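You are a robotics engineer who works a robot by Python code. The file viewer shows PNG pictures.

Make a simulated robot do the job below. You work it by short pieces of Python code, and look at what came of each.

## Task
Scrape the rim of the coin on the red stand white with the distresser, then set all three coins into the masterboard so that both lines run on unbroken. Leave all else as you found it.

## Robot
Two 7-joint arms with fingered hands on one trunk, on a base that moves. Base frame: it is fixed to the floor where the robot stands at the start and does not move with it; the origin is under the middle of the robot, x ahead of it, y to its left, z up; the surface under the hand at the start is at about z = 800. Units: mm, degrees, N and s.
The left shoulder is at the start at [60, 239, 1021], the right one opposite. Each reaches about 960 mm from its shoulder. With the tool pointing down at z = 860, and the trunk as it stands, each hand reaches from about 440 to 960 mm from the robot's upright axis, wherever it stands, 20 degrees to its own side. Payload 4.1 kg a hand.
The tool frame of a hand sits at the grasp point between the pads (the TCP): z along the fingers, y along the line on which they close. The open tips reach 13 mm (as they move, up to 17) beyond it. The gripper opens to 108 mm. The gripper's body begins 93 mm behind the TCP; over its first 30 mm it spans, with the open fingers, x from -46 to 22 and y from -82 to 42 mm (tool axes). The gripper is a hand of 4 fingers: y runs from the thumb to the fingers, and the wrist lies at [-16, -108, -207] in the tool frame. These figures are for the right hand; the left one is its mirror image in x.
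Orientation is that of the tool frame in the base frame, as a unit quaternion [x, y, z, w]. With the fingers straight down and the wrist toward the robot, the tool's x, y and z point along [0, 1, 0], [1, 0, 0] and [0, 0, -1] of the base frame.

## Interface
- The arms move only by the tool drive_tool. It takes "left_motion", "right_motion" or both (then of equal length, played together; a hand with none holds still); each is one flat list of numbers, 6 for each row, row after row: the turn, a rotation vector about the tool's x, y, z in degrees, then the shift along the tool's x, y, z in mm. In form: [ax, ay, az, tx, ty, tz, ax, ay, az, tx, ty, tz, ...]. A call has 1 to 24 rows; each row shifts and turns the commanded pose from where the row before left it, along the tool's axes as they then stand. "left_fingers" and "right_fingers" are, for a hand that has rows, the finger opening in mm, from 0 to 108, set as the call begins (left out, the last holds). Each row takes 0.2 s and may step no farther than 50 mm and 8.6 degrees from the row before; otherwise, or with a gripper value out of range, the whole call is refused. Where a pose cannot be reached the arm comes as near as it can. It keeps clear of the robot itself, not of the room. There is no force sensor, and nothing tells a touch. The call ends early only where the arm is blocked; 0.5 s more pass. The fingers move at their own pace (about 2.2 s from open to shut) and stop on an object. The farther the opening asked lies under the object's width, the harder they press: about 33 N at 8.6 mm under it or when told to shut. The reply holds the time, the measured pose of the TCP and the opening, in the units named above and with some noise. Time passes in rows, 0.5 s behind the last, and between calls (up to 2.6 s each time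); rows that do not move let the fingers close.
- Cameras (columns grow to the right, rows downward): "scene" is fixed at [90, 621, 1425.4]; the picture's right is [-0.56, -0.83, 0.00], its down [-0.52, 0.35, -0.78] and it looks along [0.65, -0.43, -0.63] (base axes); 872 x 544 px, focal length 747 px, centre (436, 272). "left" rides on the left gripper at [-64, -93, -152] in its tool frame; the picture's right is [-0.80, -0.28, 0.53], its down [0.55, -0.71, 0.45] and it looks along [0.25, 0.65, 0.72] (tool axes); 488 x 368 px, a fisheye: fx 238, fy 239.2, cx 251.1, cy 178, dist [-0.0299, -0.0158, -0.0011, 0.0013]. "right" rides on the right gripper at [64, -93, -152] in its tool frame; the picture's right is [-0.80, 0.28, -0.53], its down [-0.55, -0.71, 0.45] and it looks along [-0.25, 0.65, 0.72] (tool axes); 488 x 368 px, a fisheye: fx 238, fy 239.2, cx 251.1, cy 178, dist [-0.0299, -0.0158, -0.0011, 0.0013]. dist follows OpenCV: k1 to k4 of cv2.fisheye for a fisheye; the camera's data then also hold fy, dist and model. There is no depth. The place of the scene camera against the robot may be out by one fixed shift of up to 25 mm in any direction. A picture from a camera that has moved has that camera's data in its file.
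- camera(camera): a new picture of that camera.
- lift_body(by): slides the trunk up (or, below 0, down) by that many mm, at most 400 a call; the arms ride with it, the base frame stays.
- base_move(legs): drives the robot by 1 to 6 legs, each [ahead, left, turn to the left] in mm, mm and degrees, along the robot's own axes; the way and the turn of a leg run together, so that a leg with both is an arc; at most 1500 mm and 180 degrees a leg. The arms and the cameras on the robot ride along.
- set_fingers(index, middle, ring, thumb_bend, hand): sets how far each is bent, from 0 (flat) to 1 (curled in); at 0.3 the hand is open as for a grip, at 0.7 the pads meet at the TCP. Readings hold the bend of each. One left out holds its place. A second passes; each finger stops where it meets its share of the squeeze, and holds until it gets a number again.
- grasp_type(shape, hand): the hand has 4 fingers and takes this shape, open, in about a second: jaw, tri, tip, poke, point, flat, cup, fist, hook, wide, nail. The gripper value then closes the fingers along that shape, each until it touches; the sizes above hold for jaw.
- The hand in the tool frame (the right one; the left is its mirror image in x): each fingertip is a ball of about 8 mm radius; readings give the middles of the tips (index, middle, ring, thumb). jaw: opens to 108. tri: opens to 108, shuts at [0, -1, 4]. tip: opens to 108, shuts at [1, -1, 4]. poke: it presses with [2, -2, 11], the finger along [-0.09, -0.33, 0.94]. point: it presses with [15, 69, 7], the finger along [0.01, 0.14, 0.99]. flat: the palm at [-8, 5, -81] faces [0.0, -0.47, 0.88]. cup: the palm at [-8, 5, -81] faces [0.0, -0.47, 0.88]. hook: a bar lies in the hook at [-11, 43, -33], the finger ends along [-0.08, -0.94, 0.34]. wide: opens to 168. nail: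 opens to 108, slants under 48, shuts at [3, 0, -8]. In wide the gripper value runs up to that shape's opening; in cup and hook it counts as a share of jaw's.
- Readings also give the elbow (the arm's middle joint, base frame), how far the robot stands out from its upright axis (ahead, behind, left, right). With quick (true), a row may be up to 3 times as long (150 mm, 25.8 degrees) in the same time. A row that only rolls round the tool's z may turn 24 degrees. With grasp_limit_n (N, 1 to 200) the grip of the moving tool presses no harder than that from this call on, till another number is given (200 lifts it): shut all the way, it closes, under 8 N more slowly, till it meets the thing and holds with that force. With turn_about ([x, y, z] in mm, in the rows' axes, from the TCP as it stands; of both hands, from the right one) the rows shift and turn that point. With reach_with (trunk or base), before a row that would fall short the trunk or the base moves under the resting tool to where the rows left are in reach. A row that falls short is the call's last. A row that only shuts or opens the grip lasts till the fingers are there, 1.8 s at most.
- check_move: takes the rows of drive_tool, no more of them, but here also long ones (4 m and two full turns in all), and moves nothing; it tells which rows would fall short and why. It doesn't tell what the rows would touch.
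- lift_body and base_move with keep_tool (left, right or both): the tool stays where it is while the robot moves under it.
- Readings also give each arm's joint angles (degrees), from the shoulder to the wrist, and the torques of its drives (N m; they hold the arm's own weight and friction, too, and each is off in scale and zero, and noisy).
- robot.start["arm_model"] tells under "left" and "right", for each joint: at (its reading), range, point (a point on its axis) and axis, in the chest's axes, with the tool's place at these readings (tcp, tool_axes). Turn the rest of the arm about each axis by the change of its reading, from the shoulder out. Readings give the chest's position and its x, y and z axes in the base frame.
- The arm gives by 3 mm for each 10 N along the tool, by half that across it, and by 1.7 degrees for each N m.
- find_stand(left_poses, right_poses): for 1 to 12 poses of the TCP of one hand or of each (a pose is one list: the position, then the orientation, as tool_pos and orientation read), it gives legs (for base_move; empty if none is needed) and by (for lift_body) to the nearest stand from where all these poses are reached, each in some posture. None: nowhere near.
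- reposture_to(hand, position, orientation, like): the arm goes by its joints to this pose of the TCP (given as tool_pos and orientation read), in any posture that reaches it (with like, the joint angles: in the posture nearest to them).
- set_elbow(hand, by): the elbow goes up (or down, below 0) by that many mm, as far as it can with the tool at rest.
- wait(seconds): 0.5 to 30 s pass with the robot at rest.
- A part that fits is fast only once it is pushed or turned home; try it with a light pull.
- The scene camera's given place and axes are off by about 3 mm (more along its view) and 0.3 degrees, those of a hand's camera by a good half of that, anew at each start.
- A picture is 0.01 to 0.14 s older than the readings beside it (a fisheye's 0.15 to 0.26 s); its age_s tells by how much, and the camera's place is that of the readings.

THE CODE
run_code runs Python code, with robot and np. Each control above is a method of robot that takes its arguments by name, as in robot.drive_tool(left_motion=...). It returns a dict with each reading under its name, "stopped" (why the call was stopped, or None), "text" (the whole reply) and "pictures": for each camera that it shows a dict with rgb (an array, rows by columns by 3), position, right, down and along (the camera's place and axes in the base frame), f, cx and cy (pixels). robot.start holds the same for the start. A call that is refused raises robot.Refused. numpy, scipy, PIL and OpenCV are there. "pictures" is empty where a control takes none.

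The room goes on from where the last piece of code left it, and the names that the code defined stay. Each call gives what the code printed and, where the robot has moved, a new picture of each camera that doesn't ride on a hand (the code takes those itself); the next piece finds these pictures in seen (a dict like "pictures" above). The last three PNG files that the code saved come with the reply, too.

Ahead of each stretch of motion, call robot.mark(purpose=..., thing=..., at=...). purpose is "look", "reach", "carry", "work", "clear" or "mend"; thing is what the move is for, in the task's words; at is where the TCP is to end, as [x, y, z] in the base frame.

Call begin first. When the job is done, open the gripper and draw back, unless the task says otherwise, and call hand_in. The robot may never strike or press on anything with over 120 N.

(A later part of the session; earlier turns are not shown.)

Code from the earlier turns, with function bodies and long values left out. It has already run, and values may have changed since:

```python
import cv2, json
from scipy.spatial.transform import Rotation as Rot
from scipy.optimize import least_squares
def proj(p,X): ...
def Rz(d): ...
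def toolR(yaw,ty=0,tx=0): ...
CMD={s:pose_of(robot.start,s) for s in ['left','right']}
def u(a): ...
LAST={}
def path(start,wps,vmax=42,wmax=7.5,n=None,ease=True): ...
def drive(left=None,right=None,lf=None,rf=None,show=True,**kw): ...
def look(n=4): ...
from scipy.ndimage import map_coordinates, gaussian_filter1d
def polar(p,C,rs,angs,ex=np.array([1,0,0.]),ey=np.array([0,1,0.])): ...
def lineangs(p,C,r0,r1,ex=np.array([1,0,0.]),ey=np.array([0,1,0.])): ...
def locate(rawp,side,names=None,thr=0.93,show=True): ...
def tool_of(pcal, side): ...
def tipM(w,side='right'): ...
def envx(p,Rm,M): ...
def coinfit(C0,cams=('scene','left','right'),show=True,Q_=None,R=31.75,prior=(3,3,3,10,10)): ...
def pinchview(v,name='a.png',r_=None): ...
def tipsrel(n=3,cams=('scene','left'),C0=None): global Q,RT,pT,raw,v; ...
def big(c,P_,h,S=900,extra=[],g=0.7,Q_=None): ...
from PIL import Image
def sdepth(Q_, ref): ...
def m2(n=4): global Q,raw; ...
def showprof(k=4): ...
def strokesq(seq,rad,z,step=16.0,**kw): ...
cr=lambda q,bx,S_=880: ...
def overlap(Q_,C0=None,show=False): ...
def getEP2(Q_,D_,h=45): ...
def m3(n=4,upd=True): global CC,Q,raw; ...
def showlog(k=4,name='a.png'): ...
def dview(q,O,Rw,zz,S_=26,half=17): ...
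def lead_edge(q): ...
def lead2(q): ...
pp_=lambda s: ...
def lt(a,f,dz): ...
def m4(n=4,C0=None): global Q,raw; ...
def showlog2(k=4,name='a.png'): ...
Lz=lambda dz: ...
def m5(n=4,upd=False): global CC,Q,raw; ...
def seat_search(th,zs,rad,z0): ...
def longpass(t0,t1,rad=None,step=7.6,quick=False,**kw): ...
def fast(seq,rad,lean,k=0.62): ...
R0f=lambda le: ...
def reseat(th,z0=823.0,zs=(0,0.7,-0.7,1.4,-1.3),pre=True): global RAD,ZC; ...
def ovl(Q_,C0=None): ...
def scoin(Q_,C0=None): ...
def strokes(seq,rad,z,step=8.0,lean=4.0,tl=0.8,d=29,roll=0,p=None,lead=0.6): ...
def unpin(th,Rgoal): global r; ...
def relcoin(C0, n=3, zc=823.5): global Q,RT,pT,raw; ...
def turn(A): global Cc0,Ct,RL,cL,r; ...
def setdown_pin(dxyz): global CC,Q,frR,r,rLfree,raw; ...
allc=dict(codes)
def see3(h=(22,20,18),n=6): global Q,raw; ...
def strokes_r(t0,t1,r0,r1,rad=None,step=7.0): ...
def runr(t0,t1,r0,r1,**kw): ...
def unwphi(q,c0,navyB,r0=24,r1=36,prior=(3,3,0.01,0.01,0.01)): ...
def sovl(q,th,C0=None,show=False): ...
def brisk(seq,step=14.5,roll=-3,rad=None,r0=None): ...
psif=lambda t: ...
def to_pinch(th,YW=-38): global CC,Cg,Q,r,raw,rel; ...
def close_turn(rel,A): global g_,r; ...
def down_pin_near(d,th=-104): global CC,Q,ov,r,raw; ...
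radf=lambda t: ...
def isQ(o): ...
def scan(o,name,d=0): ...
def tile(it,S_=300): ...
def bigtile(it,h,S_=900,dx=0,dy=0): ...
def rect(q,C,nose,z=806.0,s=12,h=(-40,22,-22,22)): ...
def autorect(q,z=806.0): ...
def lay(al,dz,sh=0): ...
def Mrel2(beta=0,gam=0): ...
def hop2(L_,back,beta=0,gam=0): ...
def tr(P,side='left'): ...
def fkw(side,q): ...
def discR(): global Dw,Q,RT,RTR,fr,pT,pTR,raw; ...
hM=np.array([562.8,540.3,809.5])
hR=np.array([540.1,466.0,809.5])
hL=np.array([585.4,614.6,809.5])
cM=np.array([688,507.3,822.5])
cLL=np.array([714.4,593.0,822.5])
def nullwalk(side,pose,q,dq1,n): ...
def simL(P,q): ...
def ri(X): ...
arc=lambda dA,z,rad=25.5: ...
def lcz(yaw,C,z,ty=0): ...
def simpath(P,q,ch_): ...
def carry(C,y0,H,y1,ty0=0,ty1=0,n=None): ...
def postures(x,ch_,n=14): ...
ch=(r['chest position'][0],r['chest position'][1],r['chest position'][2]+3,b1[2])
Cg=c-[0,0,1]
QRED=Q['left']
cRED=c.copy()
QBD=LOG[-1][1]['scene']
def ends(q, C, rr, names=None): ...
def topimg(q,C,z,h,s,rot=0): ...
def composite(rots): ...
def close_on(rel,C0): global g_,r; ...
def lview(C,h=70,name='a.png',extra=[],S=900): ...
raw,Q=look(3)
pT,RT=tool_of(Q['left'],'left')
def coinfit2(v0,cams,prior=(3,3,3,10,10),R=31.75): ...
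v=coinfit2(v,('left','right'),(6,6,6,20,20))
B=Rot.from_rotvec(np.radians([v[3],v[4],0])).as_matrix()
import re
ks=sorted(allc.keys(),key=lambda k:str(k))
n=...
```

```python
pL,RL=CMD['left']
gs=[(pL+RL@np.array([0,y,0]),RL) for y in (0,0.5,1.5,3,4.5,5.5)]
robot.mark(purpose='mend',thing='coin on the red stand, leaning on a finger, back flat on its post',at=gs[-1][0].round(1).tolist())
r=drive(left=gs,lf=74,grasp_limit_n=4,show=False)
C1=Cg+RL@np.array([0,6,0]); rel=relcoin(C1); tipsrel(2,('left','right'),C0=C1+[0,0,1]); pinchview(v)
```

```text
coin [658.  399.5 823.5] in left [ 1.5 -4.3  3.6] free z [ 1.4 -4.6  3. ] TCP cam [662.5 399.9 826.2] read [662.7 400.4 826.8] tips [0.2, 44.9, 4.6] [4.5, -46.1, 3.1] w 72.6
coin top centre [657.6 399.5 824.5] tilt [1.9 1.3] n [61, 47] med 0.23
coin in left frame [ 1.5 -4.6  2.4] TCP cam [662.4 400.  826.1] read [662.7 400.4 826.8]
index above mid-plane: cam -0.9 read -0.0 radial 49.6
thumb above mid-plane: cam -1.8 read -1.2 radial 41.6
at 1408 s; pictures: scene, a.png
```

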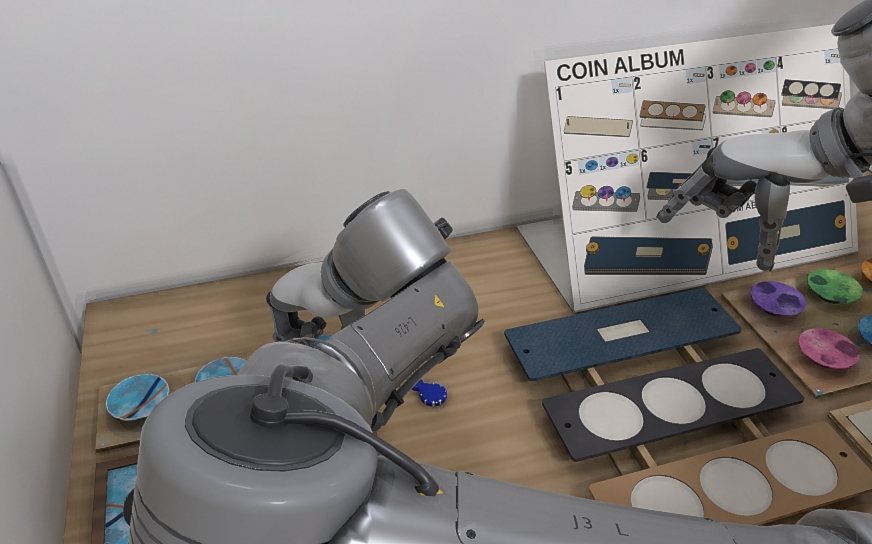

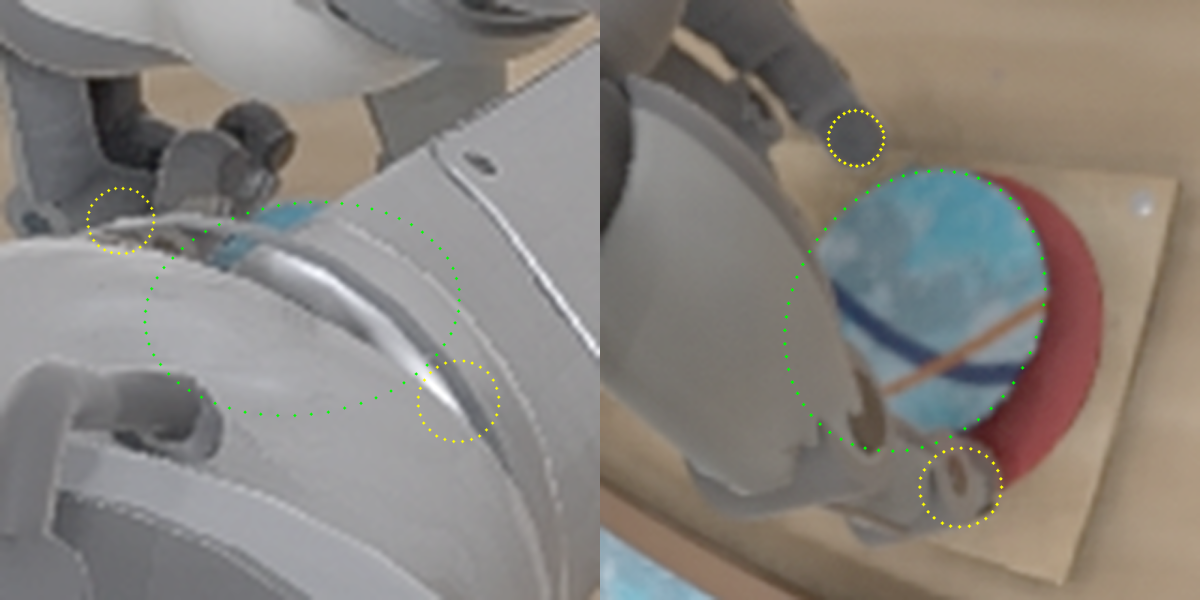

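```python
pL,RL=CMD['left']; g_=(pL+RL@np.array([-0.2,-4.0,-0.9]),RL); Cg=np.array([657.8,399.5,822.5])
r=drive(left=[g_],show=False)
rel=relcoin(Cg); tipsrel(4,('left','right'),C0=Cg+[0,0,1])
ims=[big('right',np.array(c,float),22,600,g=0.8)[0] for c in (Cg,cM,cLL)]
Image.fromarray(np.hstack(ims)).save('a.png')
```

```text
coin [658.3 399.6 823.5] in left [ 1.3 -0.1  4.3] free z [ 1. -1.  3.] TCP cam [658.8 398.4 826.8] read [658.6 397.4 827.8] tips [0.2, 44.9, 4.6] [4.5, -46.1, 3.1] w 72.6
coin top centre [658.2 399.9 822.7] tilt [-0.1 -1.8] n [72, 45] med 0.26
coin in left frame [ 1.6 -0.   5. ] TCP cam [658.8 398.4 826.8] read [658.6 397.4 827.8]
index above mid-plane: cam 0.0 read 1.0 radial 44.9
thumb above mid-plane: cam 2.3 read 3.4 radial 46.2
at 1409 s; pictures: scene, a.png
```

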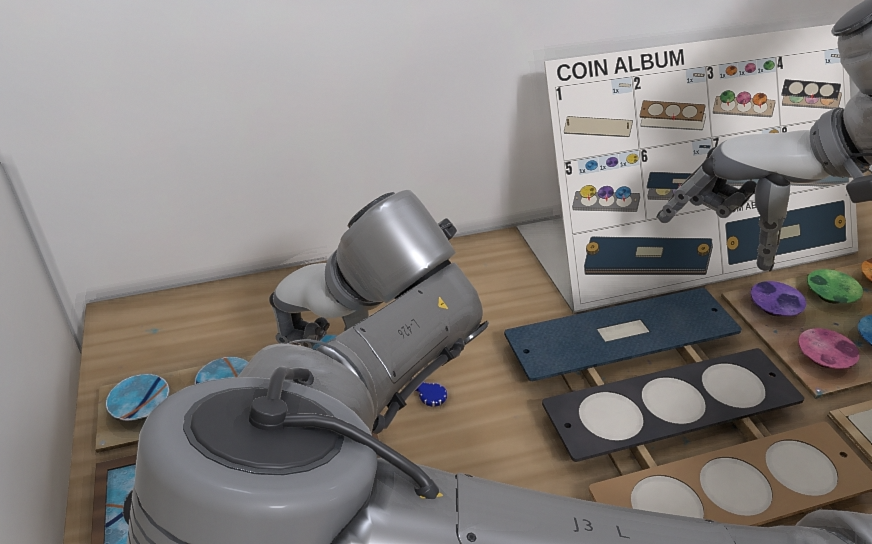

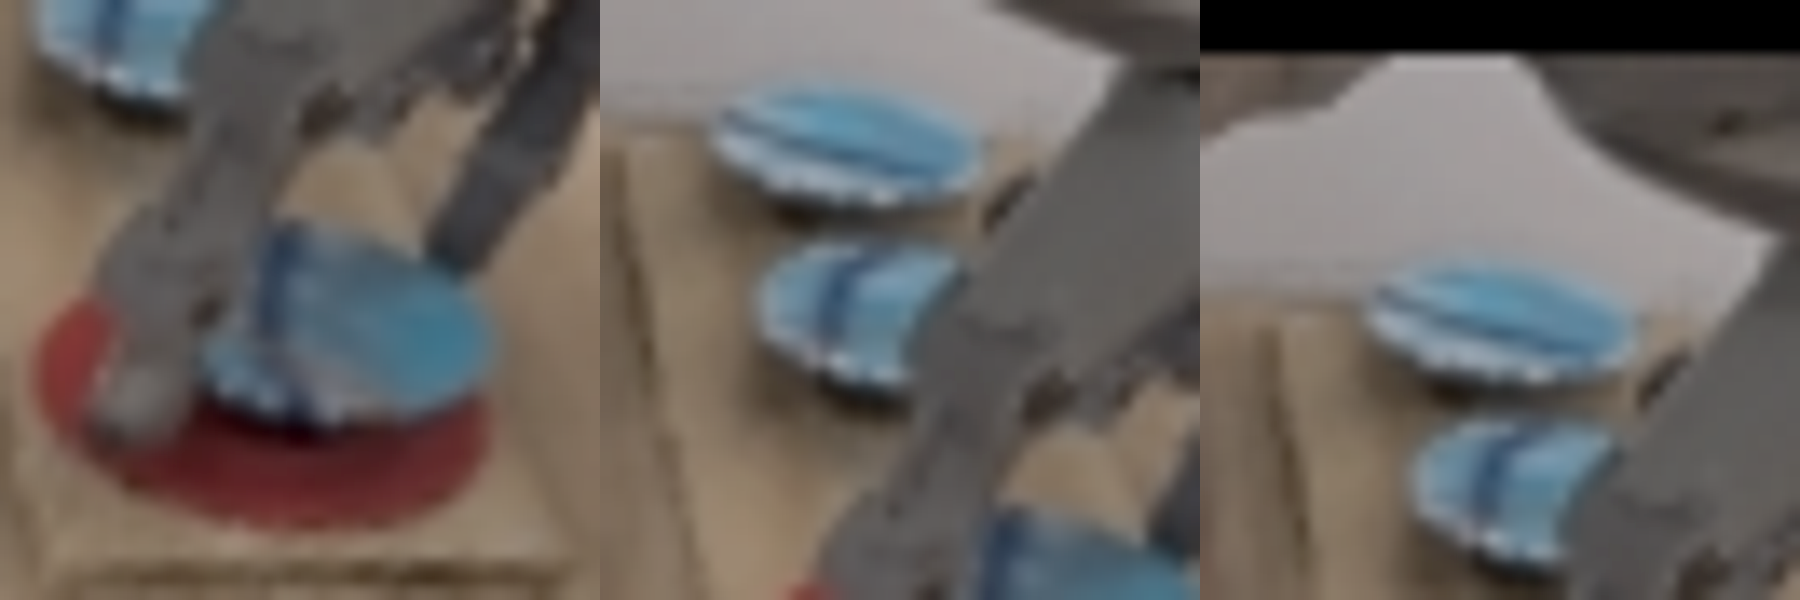

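```python
out=[]
for k in sorted(allc):
    c=allc[k]; c=c if isinstance(c,str) else ''.join(c)
    for m in re.finditer(r"mark\(purpose='(\w+)',thing='([^']*)'",c):
        s=m.group(1)[0]+':'+m.group(2).replace('coin on the red stand','C').replace('coin from the red stand','C').replace('distresser','D').replace('the ','')
        if not out or out[-1][1]!=s: out.append((k,s))
print('; '.join('%d %s'%x for x in out)[:6000])
```

```text
10 r:D; 22 m:D; 26 r:D; 31 c:D; 39 r:C; 46 c:D; 50 m:C; 58 r:C; 61 m:D; 65 r:C; 65 w:C; 67 w:rim of C; 74 w:rim of C, scraped with D; 105 m:D, rolled in pinch; 111 w:rim of C, scraped with D; 128 m:D, to be gripped anew on its flat faces; 130 m:D, fallen between plank and frame; 134 m:C, back to middle; 136 m:D, out of gap onto table; 151 r:D; 155 c:D; 159 r:D; 167 c:D; 177 m:D; 191 c:D; 193 w:C; 195 w:rim of C; 209 r:C; 211 w:rim of C; 214 m:C; 217 w:rim of C; 221 c:C; 227 m:D; 230 l:D; 237 r:C; 239 w:C; 240 w:rim of C; 256 m:D; 273 r:C; 274 m:C; 275 w:rim of C; 289 c:C; 293 r:C; 296 c:C; 298 w:rim of C; 300 c:C; 301 w:rim of C; 303 c:C; 305 r:C; 306 w:rim of C; 337 c:D, off rim of C; 338 c:C; 340 r:C; 343 w:C, turned to bring fresh rim to D; 344 c:C; 350 m:D, which crept back in pinch; 359 r:C, to hold it down; 362 w:rim of C; 373 c:D, off rim of C; 374 c:C; 375 r:C; 377 w:C, turned to bring fresh rim to D; 378 c:C; 379 r:C, to hold it down; 381 w:rim of C; 392 w:rim of C, with D laid flatter; 417 c:D, off rim of C; 418 r:C, to hold it by its rim; 433 r:D, taken over by left hand; 436 c:D, now in left hand; 441 c:D, set aside while coin is taken up; 442 r:C; 445 c:C, to right hand; 446 r:C, by its faces; 447 c:coin, now in right hand; 451 r:D; 452 c:D, to coin; 455 m:D, caught only by its top edge; 456 c:D, to coin; 460 w:rim of C, scraped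 with D; 463 m:D, tipped in nails, steadied on red post; 464 w:rim of C, drawn along D; 472 l:rim of C; 485 r:notch of D, with rim of C; 488 w:rim of C, in a notch of D; 494 w:D, to edge of red post for rim of coin; 496 w:rim of C, in a notch of D; 503 w:D, held free for rim of coin; 505 w:rim of C, in a notch of D; 516 m:D, that slipped onto red post; 519 c:D; 521 m:D, tilted between fingers; 529 c:C, back to its stand; 530 r:C; 533 c:C; 537 m:C, leaning on fingers; 540 m:C, leaning on post; 547 m:C, back onto its post; 564 m:D, out of gap onto table; 571 m:D, turned so that it can be picked up; 575 r:D; 577 c:D; 581 r:D, taken over by right hand; 586 r:C, to hold it down; 588 w:rim of C; 605 l:notches of D; 609 m:D, which crept back in pinch; 617 r:C; 619 w:C, turned to bring fresh rim to D; 620 r:rim of C; 622 w:rim of C; 628 c:C; 629 r:C, to hold it down; 630 w:rim of C; 644 c:D and finger, off C; 644 r:C; 647 w:C, turned to bring fresh rim to D; 648 c:C; 648 r:C, to hold it down; 649 w:rim of C
at 1409 s; pictures: none, as the robot has not moved
```

```python
pL,RL=CMD['left']; g_=(pL+RL@np.array([-0.1,0.3,0.3]),RL)
robot.mark(purpose='reach',thing='coin on the red stand',at=g_[0].round(1).tolist())
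r=drive(left=[g_]*6,lf=55,grasp_limit_n=3,show=False); rel=relcoin(Cg); tipsrel(3,('left','right'),C0=Cg+[0,0,1]); pinchview(v)
```

```text
coin [658.1 398.9 823.5] in left [ 1.6 -0.8  4.5] free z [ 1.5 -1.2  3.8] TCP cam [659.4 397.8 827. ] read [660.4 398.7 828. ] tips [0.0, 36.6, 4.5] [4.1, -40.1, 2.8] w 63.3
coin top centre [658.  399.2 822.8] tilt [-0.6 -1.6] n [66, 41] med 0.27
coin in left frame [ 1.8 -0.7  5.1] TCP cam [659.4 397.8 827. ] read [660.4 398.7 828. ]
index above mid-plane: cam 0.5 read 1.5 radial 37.4
thumb above mid-plane: cam 2.5 read 3.4 radial 39.5
at 1411 s; pictures: scene, a.png
```

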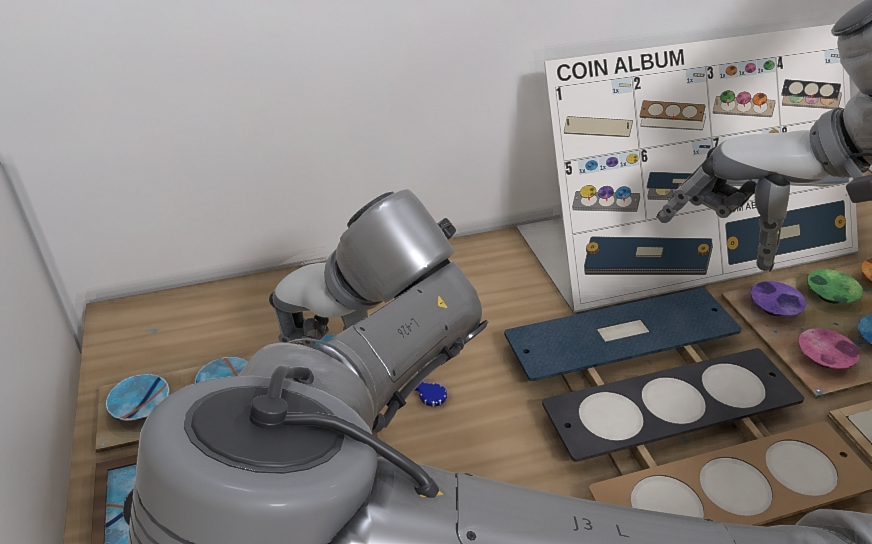

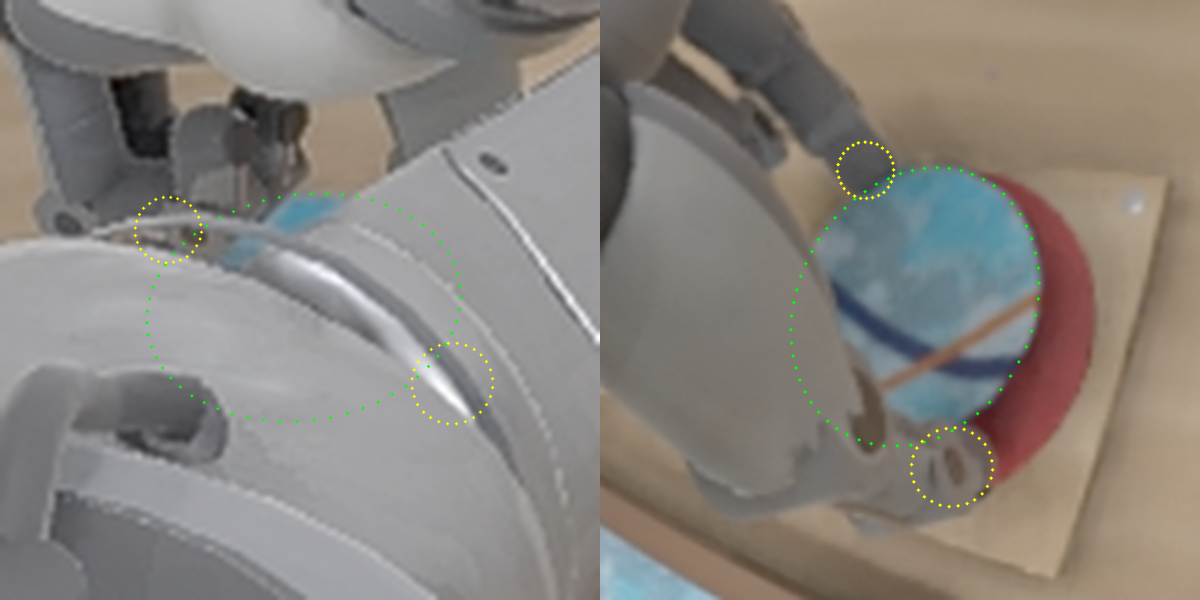

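```python
c=np.array([658.1,398.9,823.5])
print(ends(Q['left'],c,[24,25.5,27,28.5,30]), lineangs(Q['left'],c,27,30))
print(ends(QRED,cRED,[24,25.5,27,28.5,30]), lineangs(QRED,cRED,27,30))
cL=np.array([1.6,-0.8,4.4])
def lcp(yaw,C,z,ty=0): Rm=toolR(yaw,ty,-1.3); return np.array([C[0],C[1],z])-Rm@cL,Rm
pL,RL=CMD['left']; Cc0=pL+RL@cL; print(Cc0)
def placeC(H,yaw,ty,gap): return np.array(H[:2])+(32.0-gap-31.75*np.cos(np.radians(ty)))*u(yaw-90)[:2]
Ht=placeC(hM,9,18,1.5); print(Ht)
P=[lcp(24,Cc0,Cc0[2]+dz) for dz in (1.5,3.5,7)]
P+=path(P[-1],[lcp(23,Cc0+[-12,6,0],837,2),lcp(17,[600,465],839,11),lcp(10,Ht+[2,-8],833,17.5),lcp(9,Ht,826,18)],vmax=20,wmax=4)
print(len(P),tr(P),simpath(P,np.array(r['left_joint angles'],float),ch))
for x in P[::3]: print(x[0].round(),envx(*x,tipM(63,'left')))
```

```text
{'navy': [(np.float64(-122.1), np.float64(1.51)), (np.float64(167.1), np.float64(0.06))], 'orange': [(np.float64(-95.0), np.float64(1.57))]} {'navy': [-126.8, 166.7], 'orange': [-99.8, 170.0]}
{'navy': [(np.float64(-124.3), np.float64(1.45)), (np.float64(66.4), np.float64(-0.61))], 'orange': [(np.float64(-97.6), np.float64(1.52)), (np.float64(135.1), np.float64(-1.77))]} {'navy': [-128.9, 68.3], 'orange': [-102.3, 140.8]}
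[658.9 400.8 821.9]
[562.8 540. ]
14 OK (np.float64(0.3), 200, 18, 3, array([  90.6,   87. , -107.2,  125.7,   43.1,  -60.4,   71.9]))
[660. 400. 828.] (np.float64(-4.8), 'coinR', 'thumb')
[655. 402. 838.] (np.float64(4.8), 'coinR', 'thumb')
[619. 437. 843.] (np.float64(15.7), 'coinR', 'index')
[587. 487. 842.] (np.float64(17.7), 'frame', 'thumb')
[565. 532. 835.] (np.float64(10.6), 'frame', 'thumb')
at 1411 s; pictures: scene
```

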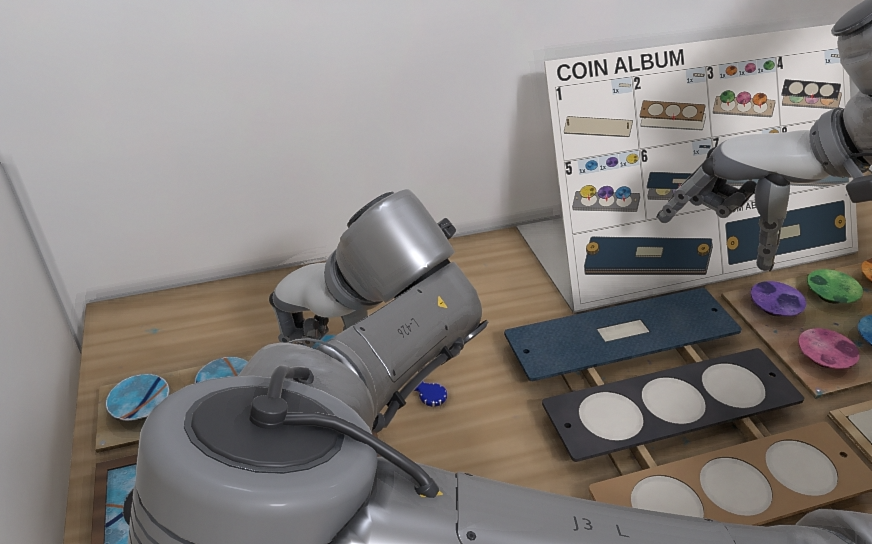

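```python
YW=6.5
Ht=placeC(hM,YW,18,1.5)+[0.5,1.0]
P=[lcp(24,Cc0,Cc0[2]+dz) for dz in (1.5,3.5,7)]
P+=path(P[-1],[lcp(23,Cc0+[-10,5,0],837,2),lcp(16,[600,465],839,11),lcp(YW+1,Ht+[2,-8],833,17.5),lcp(YW,Ht,825,18)],vmax=18,wmax=4)
assert tr(P)=='OK'
robot.mark(purpose='carry',thing='coin from the red stand, into the middle pocket of the masterboard',at=P[-1][0].round(1).tolist())
r=drive(left=P)
raw,Q=look(4); Q['left']=locate(raw['left'],'left'); Q['right']=locate(raw['right'],'right'); pT,RT=tool_of(Q['left'],'left')
a,_=big('left',np.r_[hM[:2],818],95,900); b,_=big('right',np.r_[hM[:2],818],35,900)
Image.fromarray(np.hstack([a,b])).save('a.png')
```

```text
t 1414.2 stopped None chest [18.0, 49.1, 1017.3]
left [562.1 538.4 828.6] err [-2.3  0.2 -0.1] rot [-0.1  0.2 -0.3] w 62.2 tips [[0.7, 35.1, 4.3], [8.9, -4.3, -56.7], [27.1, -6.5, -65.2], [4.1, -40.1, 2.8]] bend [0.48, 0.97, 0.99, 0.44] 
   q [91.0, 88.3, -106.9, 126.8, 43.2, -58.9, 69.3] tau [16.45, 4.45, 11.64, -1.14, -1.16, -0.29, 0.1]
left n 6 rms 0.21 corr [-0.2 -0.2 -1.4 -0.4 -0.2  0.1]
right n 5 rms 0.15 corr [-1.4 -2.   0.6 -0.1  0.2 -0.2]
at 1414 s; pictures: scene, a.png
```

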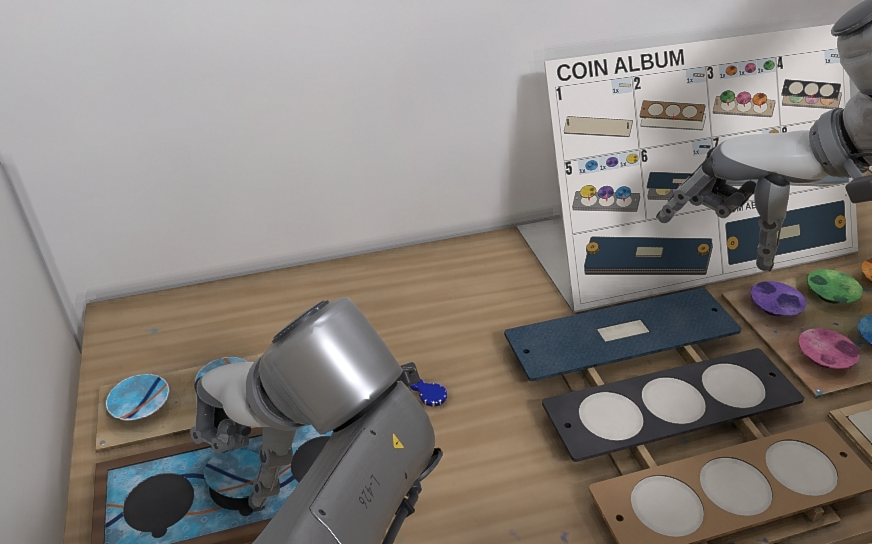

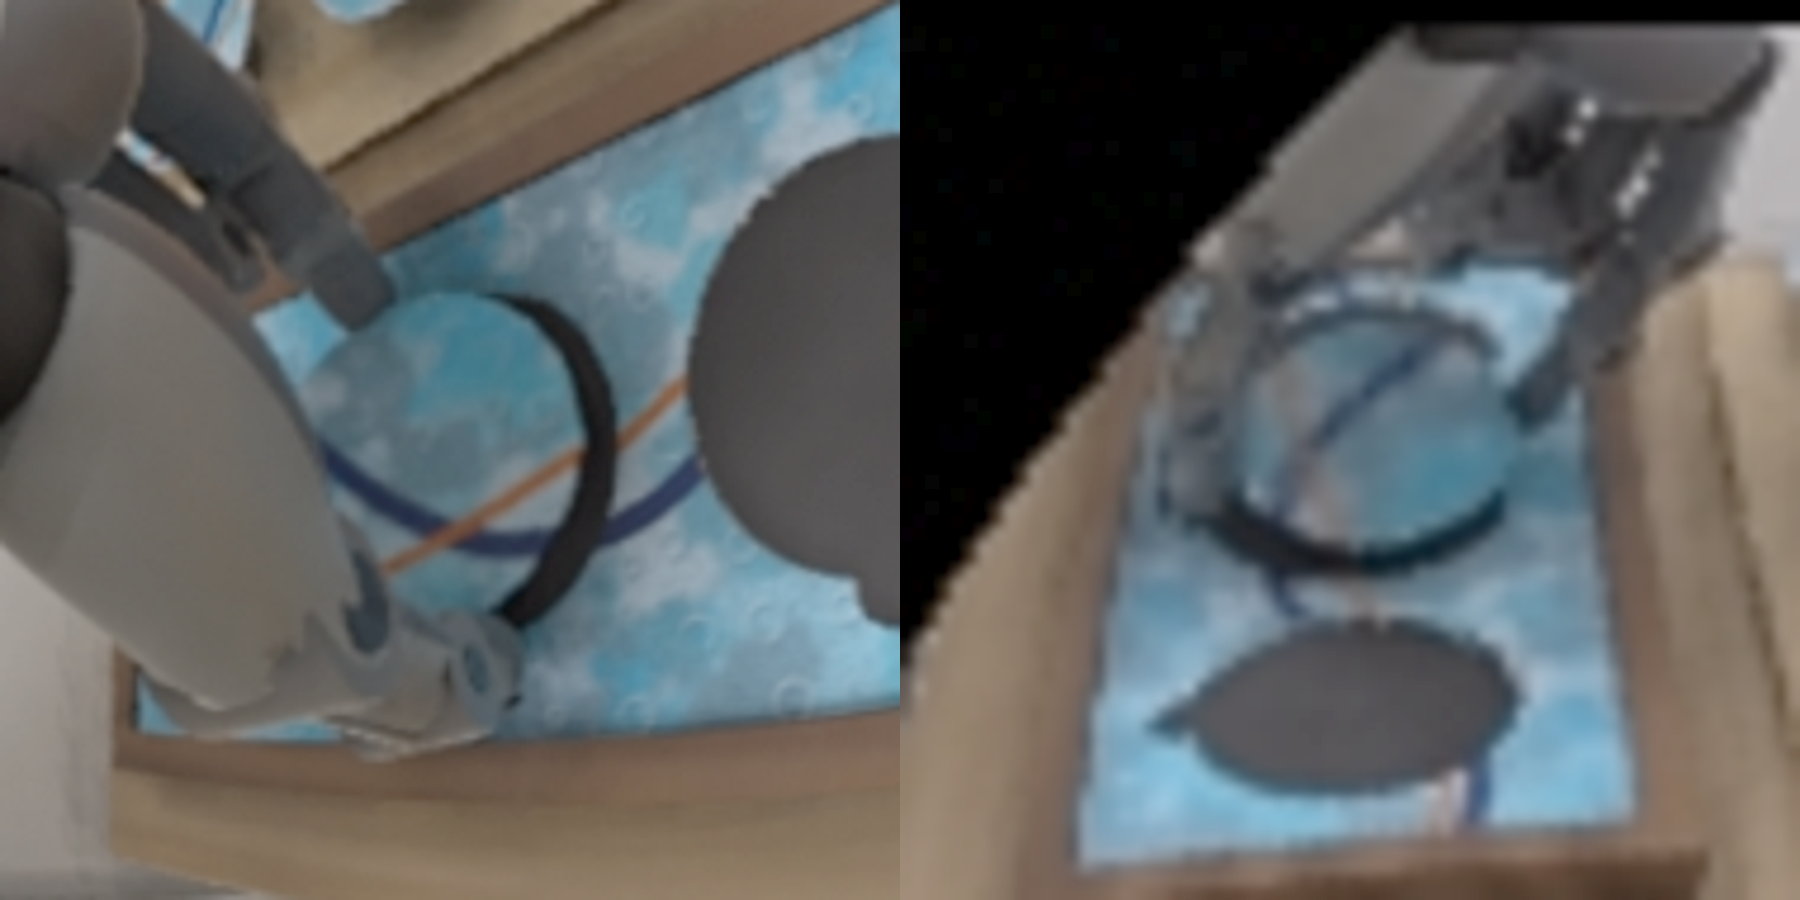

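```python
def pocketfit(q,H,z=810.9,R=32.0,show=True,w=2.5,angs=None):
    c=np.array([H[0],H[1],z],float); c0=c.copy(); angs=np.arange(-180,180,2.) if angs is None else angs
    angs=angs[np.abs((angs-163+180)%360-180)>20]
    for w_ in (w,1.5,1.2):
        rs=np.arange(R-w_,R+w_,0.05); im=polar(q,c,rs,angs); g=gaussian_filter1d(im[...,2]-0.5*im[...,0],6,axis=1,order=1,mode='nearest'); k=g.argmax(1); st=g.max(1)
        ins=polar(q,c,np.array([R-w_-0.3]),angs)[:,0]; out=polar(q,c,np.array([R+w_+0.3]),angs)[:,0]
        ok=(k>2)&(k<len(rs)-3)&(st>0.5)&(ins[:,2]-ins[:,0]<14)&(ins[:,2]<110)&(out[:,2]-out[:,0]>14)
        X=c[:2]+rs[k][:,None]*np.c_[np.cos(np.radians(angs)),np.sin(np.radians(angs))]; X=X[ok]
        s=least_squares(lambda v:np.r_[(np.linalg.norm(X-v,axis=1)-R)/0.2,(v-c0[:2])/2],c[:2],loss='cauchy'); c[:2]=s.x
    if show: print('pocket',c[:2].round(2),'n',ok.sum(),'az',angs[ok].min(),angs[ok].max(),'med',np.median(np.abs(s.fun[:-2]*0.2)).round(2))
    return c
for nm,H in (('hR',hR),('hM',hM),('hL',hL)):
    for cam in ('left','scene'):
        try: print(nm,cam,end=' '); pocketfit(Q[cam],H)
        except Exception as e: print('fail')
    print(nm,'QBD',end=' '); pocketfit(QBD,H)
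nrm=-(RT@Rot.from_euler('x',1.3,degrees=True).as_matrix())[:,2]; print(nrm)
tl=np.degrees(np.arccos(nrm[2]))*np.cross([0,0,1],nrm)[:2]/np.linalg.norm(nrm[:2])
v0=np.r_[pT+RT@cL+nrm,tl]; print('pred',v0.round(1))
v=coinfit2(v0,('left',),(1.5,1.5,0.7,2,2)); v=coinfit2(v0,('left','scene','right'),(2,2,2,4,4))
B=Rot.from_rotvec(np.radians([v[3],v[4],0])).as_matrix(); ring=np.array([v[:3]+31.75*(B@u(a)) for a in range(0,360,6)]); pk=np.array([np.r_[hM[:2],810.9]+32*u(a) for a in range(0,360,6)])
a,_=big('left',np.r_[hM[:2],818],70,900,[(ring,(0,255,0)),(pk,(255,0,0))]); b,_=big('scene',np.r_[hM[:2],818],50,900,[(ring,(0,255,0)),(pk,(255,0,0))])
Image.fromarray(np.hstack([a,b])).save('a.png')
```

```text
hR left pocket [539.5 466. ] n 150 az -176.0 142.0 med 0.1
hR scene pocket [539.5 465.9] n 56 az -40.0 106.0 med 0.06
hR QBD pocket [539.2 465.9] n 94 az -112.0 142.0 med 0.18
hM left pocket [562.2 540.9] n 62 az -176.0 -36.0 med 0.1
hM scene pocket [562.1 540.1] n 37 az -162.0 142.0 med 0.07
hM QBD pocket [561.6 540.3] n 123 az -144.0 122.0 med 0.23
hL left pocket [594.7 617.3] n 15 az -78.0 -50.0 med 0.12
hL scene pocket [584.8 614.5] n 150 az -176.0 142.0 med 0.15
hL QBD pocket [584.  614.5] n 120 az -150.0 140.0 med 0.25
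[ 0.  -0.3  1. ]
pred [561.  541.2 827.4  18.    2.4]
coin top centre [561.3 542.  827.3] tilt [18.5  2.5] n [60] med 0.18
coin top centre [562.2 542.2 825. ] tilt [18.  2.] n [62, 70, 82] med 0.45
at 1414 s; pictures: a.png
```

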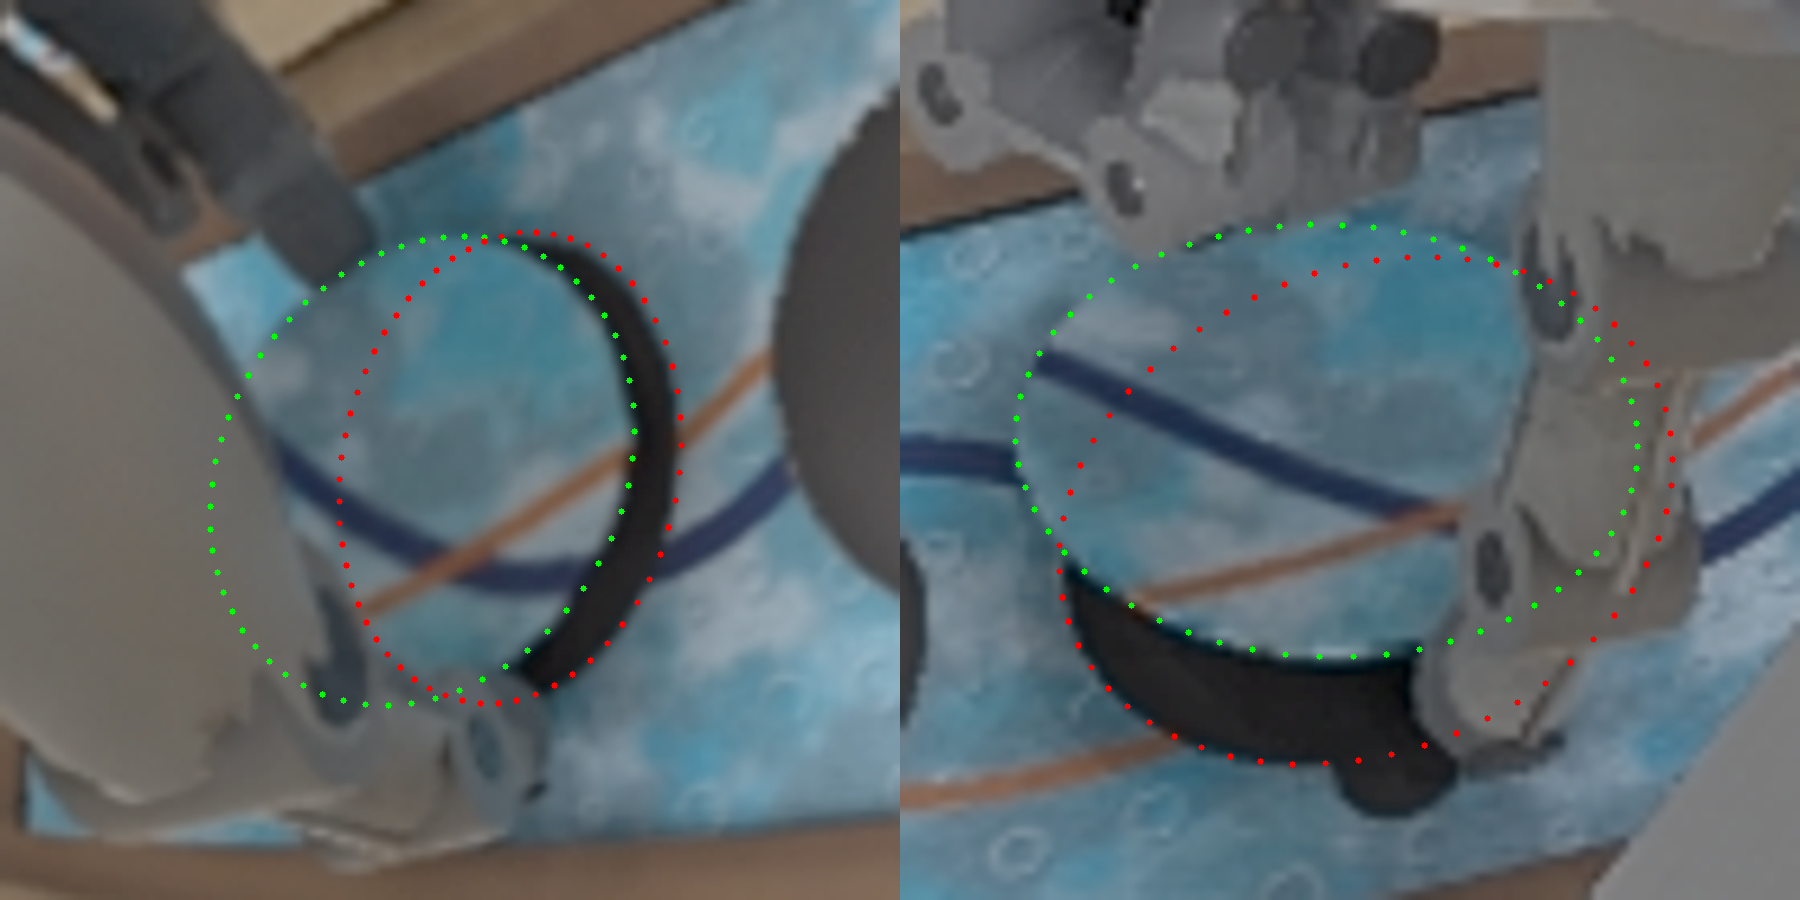

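```python
from scipy.ndimage import gaussian_filter, map_coordinates
def samp(img,uv): return np.stack([map_coordinates(img[...,k],[uv[:,1],uv[:,0]],order=1,mode='nearest') for k in range(3)],1)
def prep(q,s=0.6): return gaussian_filter(np.asarray(q['rgb'],np.float32),(s,s,0))
GX=np.array([(x,y,0) for x in np.arange(-31,31.1,0.7) for y in np.arange(-31,31.1,0.7) if np.hypot(x,y)<29.8])
def feat(c):
    s=c.sum(1,keepdims=True)+20; return np.c_[(c[:,0:1]-c[:,2:3])/s*3,np.log(c[:,1:2]+8)]
def mkref(q,C): return feat(samp(prep(q,0.5),proj(q,np.r_[C[:2],823.5]+GX)))
def cpose(v): return Rot.from_rotvec(np.radians([v[3],v[4],0])).as_matrix()@Rz(v[5])
def occl(q,X,side='left',grow=2.0):
    r_=LAST['r']; n_,S=tipM(r_['left_gripper_width'],'left'); Cs=pT+S[:,:3]@RT.T; P_=q['position']; d=X-P_; L=np.linalg.norm(d,axis=1); d=d/L[:,None]
    t=(Cs-P_)@d.T; dist=np.sqrt(np.maximum(((Cs-P_)**2).sum(1)[:,None]-t**2,0)); return ((dist<S[:,3:4]+grow)&(t<L[None]+3)&(t>25)).any(0)
def patfit(ref,v0,cams,prior=(2,2,2,3,3,6),vis=None,show=True):
    v=np.array(v0,float); v0=v.copy(); I={c:prep(Q[c],0.5) for c in cams}
    for it in range(3):
        X=v[:3]+GX@cpose(v).T; M={}
        for c in cams:
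            m=~occl(Q[c],X,grow=3.0)
            if vis and c in vis: m&=vis[c](X)
            M[c]=m
        def res(v):
            X=v[:3]+GX@cpose(v).T; o=[]
            for c in cams:
                m=M[c]; f=feat(samp(I[c],proj(Q[c],X[m]))); A=np.c_[np.ones(m.sum()),GX[m,:2]/30,GX[m,:2]**2/900,GX[m,0]*GX[m,1]/900]
                for k in range(2):
                    Ak=np.c_[A,ref[m,k]]; o.append((f[:,k]-Ak@np.linalg.lstsq(Ak,f[:,k],rcond=None)[0])/0.06/4)
            return np.r_[np.concatenate(o),(v-v0)/np.array(prior)]
        s=least_squares(res,v,loss='soft_l1',f_scale=0.4,diff_step=None,x_scale=1.0,jac=lambda v:np.array([(res(v+e*0.15)-res(v-e*0.15))/0.3 for e in np.eye(6)]).T,max_nfev=25); v=s.x
    if show: print(cams,v.round(2),'n',[M[c].sum() for c in cams],'rms',(np.sqrt(np.mean(s.fun[:-6]**2))*0.24).round(3))
    return v
refR=mkref(QRED,cRED)
v0=np.r_[561.5,542,826,18,2.4,-15]
for cams in (('left',),('scene',),('left','scene')): v=patfit(refR,v0,cams)
print('rel',(v[:3]-cpose(v)[:,2]-pT)@RT,pT)
def faceimg(q,v,s=8):
    xs=np.arange(-36,36,1/s); X,Y_=np.meshgrid(xs,xs); P_=v[:3]+np.stack([-Y_,-X,0*X],-1).reshape(-1,3)@cpose(v).T
    uv=proj(q,P_).reshape(*X.shape,2).astype(np.float32); return np.clip(cv2.remap(np.asarray(q['rgb'],np.float32),uv[...,0],uv[...,1],cv2.INTER_CUBIC),0,255).astype(np.uint8)
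Image.fromarray(np.hstack([faceimg(QRED,np.r_[cRED,0,0,0]),faceimg(Q['left'],v),faceimg(Q['scene'],v)])).save('a.png')
```

```text
('left',) [561.3 542.3 826.4  15.5   4.5 -14.9] n [np.int64(4563)] rms 0.072
('scene',) [562.2 541.3 825.5  18.1   2.7 -14.9] n [np.int64(3920)] rms 0.026
('left', 'scene') [561.1 541.6 827.2  17.2   2.8 -15.1] n [np.int64(4513), np.int64(3908)] rms 0.056
rel [ 1.9 -0.7  4.7] [562.  538.7 830.1]
at 1414 s; pictures: a.png
```

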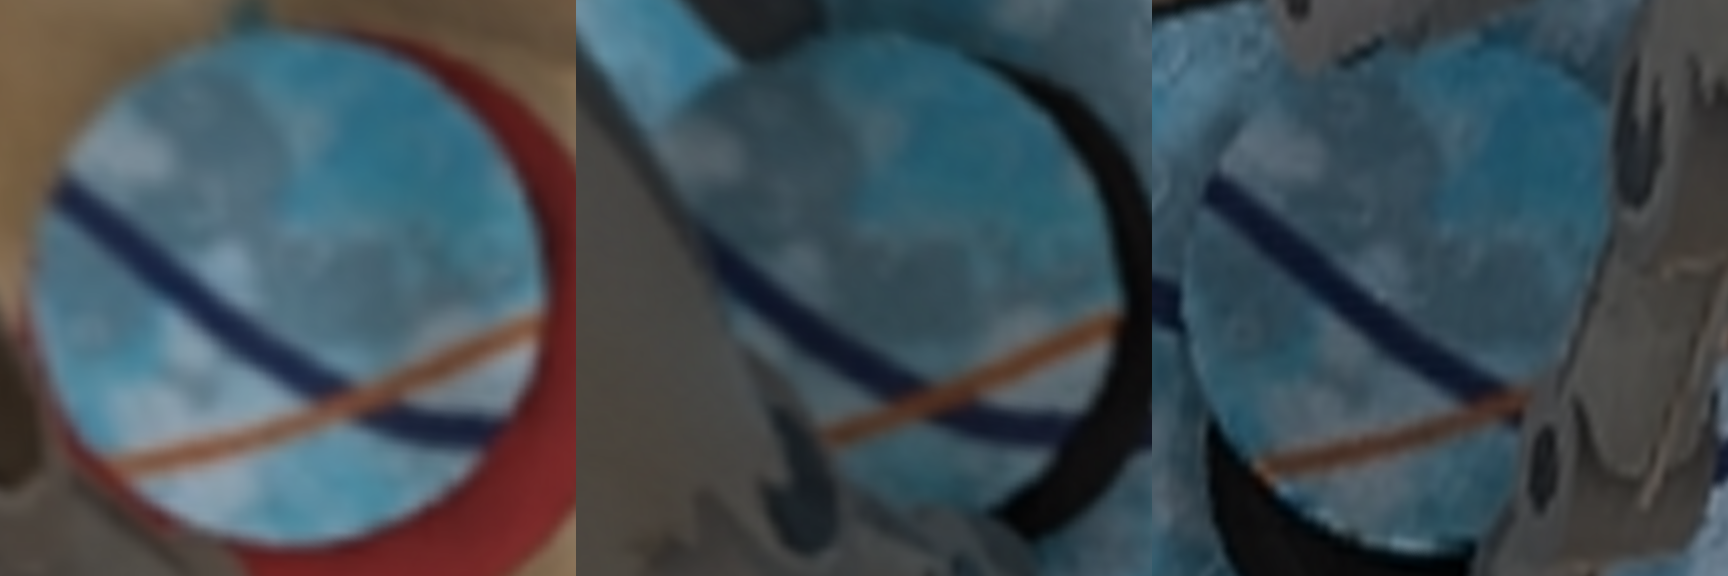

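```python
def prel(v,Hc):
    B=cpose(v); n=B[:,2]; az=np.degrees(np.arctan2(n[1],n[0])); d=v[:2]-np.array(Hc[:2]); t=np.degrees(np.arccos(n[2]))
    lo=v[2]-1.8*n[2]-31.75*np.sin(np.radians(t))
    print('tilt %.1f az %.0f  offset along %.2f (edge at r=%.2f) lateral %.2f  low corner z %.1f  centre z %.1f turn %.1f'%(t,az,d@u(az)[:2],d@u(az)[:2]+31.75*n[2],d@u(az+90)[:2],lo,v[2]-0.9,v[5])); return az
def meas(ref,v0,H,cams=('left','scene'),n=4,pic=True):
    global raw,Q,pT,RT
    raw,Q=look(n); Q['left']=locate(raw['left'],'left',show=False); pT,RT=tool_of(Q['left'],'left')
    pk=[]
    for c in cams:
        try: pk.append(pocketfit(Q[c],H))
        except Exception: print(c,'no pocket')
    v=patfit(ref,v0,cams); Hc=np.mean(pk,0); prel(v,Hc); print('rel',((v[:3]-cpose(v)[:,2]-pT)@RT).round(1),'TCP',pT.round(1),LAST['r']['left_tool_pos'],'w',LAST['r']['left_gripper_width'])
    if pic:
        a,_=big('left',np.r_[H[:2],813],70,900); b,_=big('scene',np.r_[H[:2],813],50,900); Image.fromarray(np.hstack([a,b])).save('a.png')
    return v,Hc
HM=np.array([562.15,540.5]); prel(v,HM)
pL,RL=CMD['left']; d=0.87*u(9)+1.75*u(-81)
P=[(pL+d*f+[0,0,-z],RL) for f,z in ((0.6,2),(1,4),(1,5.4),(1,6.1))]
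r=drive(left=P,show=False)
v,Hc=meas(refR,v+np.r_[d[:2],-6.1,0,0,0],HM)
```

```text
tilt 17.4 az -81  offset along -1.21 (edge at r=29.09) lateral -0.86  low corner z 816.0  centre z 826.3 turn -15.1
pocket [562.2 540.8] n 25 az -172.0 -118.0 med 0.09
pocket [562.2 540.2] n 33 az 70.0 142.0 med 0.05
('left', 'scene') [562.8 539.  821.9  17.3   3.1 -15.1] n [np.int64(4504), np.int64(3904)] rms 0.056
tilt 17.6 az -80  offset along 1.57 (edge at r=31.84) lateral 0.31  low corner z 810.5  centre z 821.0 turn -15.1
rel [ 1.9 -0.8  4.5] TCP [563.8 536.2 824.6] [565.3, 537.5, 823.8] w 62.2
at 1415 s; pictures: scene, a.png
```

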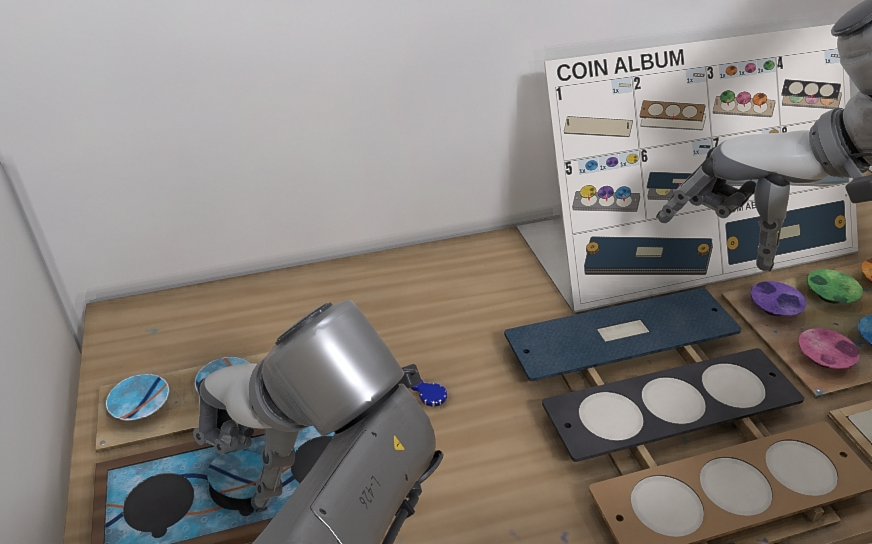

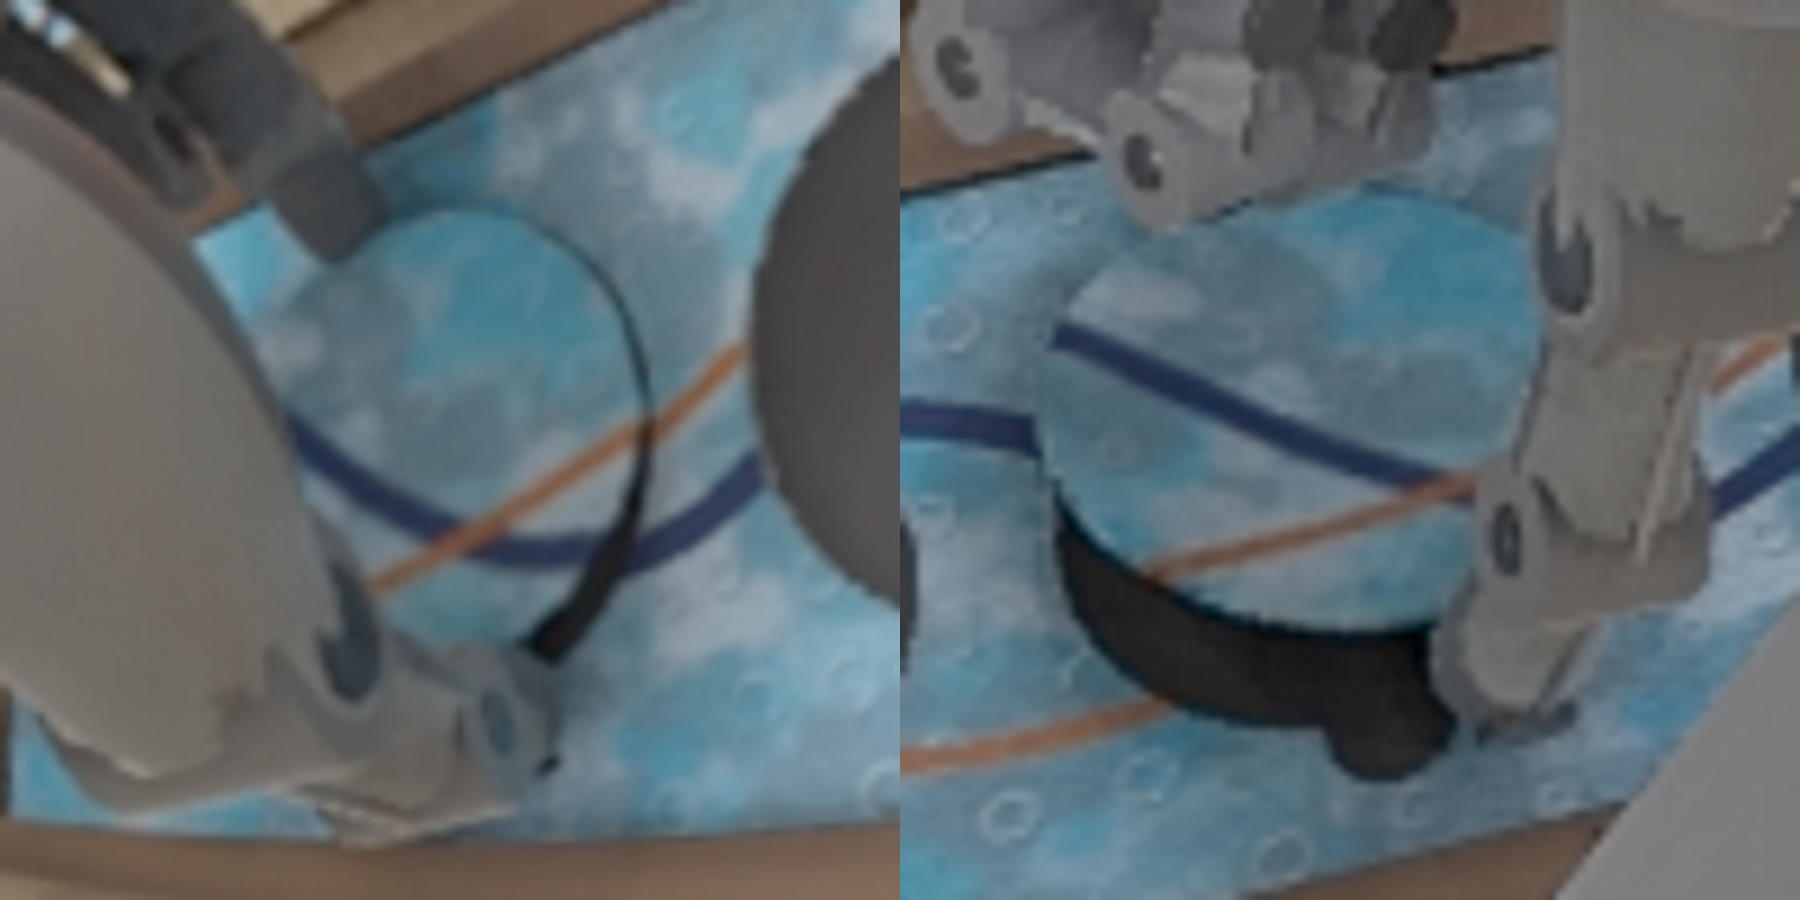

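```python
pL,RL=CMD['left']; d=-0.3*u(9)-0.2*u(-81)
r=drive(left=[(pL+d+[0,0,-1.3],RL)],show=False)
v,Hc=meas(refR,v+np.r_[d[:2],-1.3,0,0,0],HM)
```

```text
pocket [561.9 540.7] n 23 az -170.0 -118.0 med 0.15
pocket [562.2 540.2] n 34 az 68.0 142.0 med 0.06
('left', 'scene') [563.  538.8 821.1  17.3   3.4 -15.2] n [np.int64(4480), np.int64(3848)] rms 0.057
tilt 17.6 az -79  offset along 1.73 (edge at r=31.99) lateral 0.54  low corner z 809.7  centre z 820.2 turn -15.2
rel [ 1.8 -0.9  4.1] TCP [564.1 536.3 823.5] [565.4, 537.4, 823.7] w 61.9
at 1416 s; pictures: scene, a.png
```

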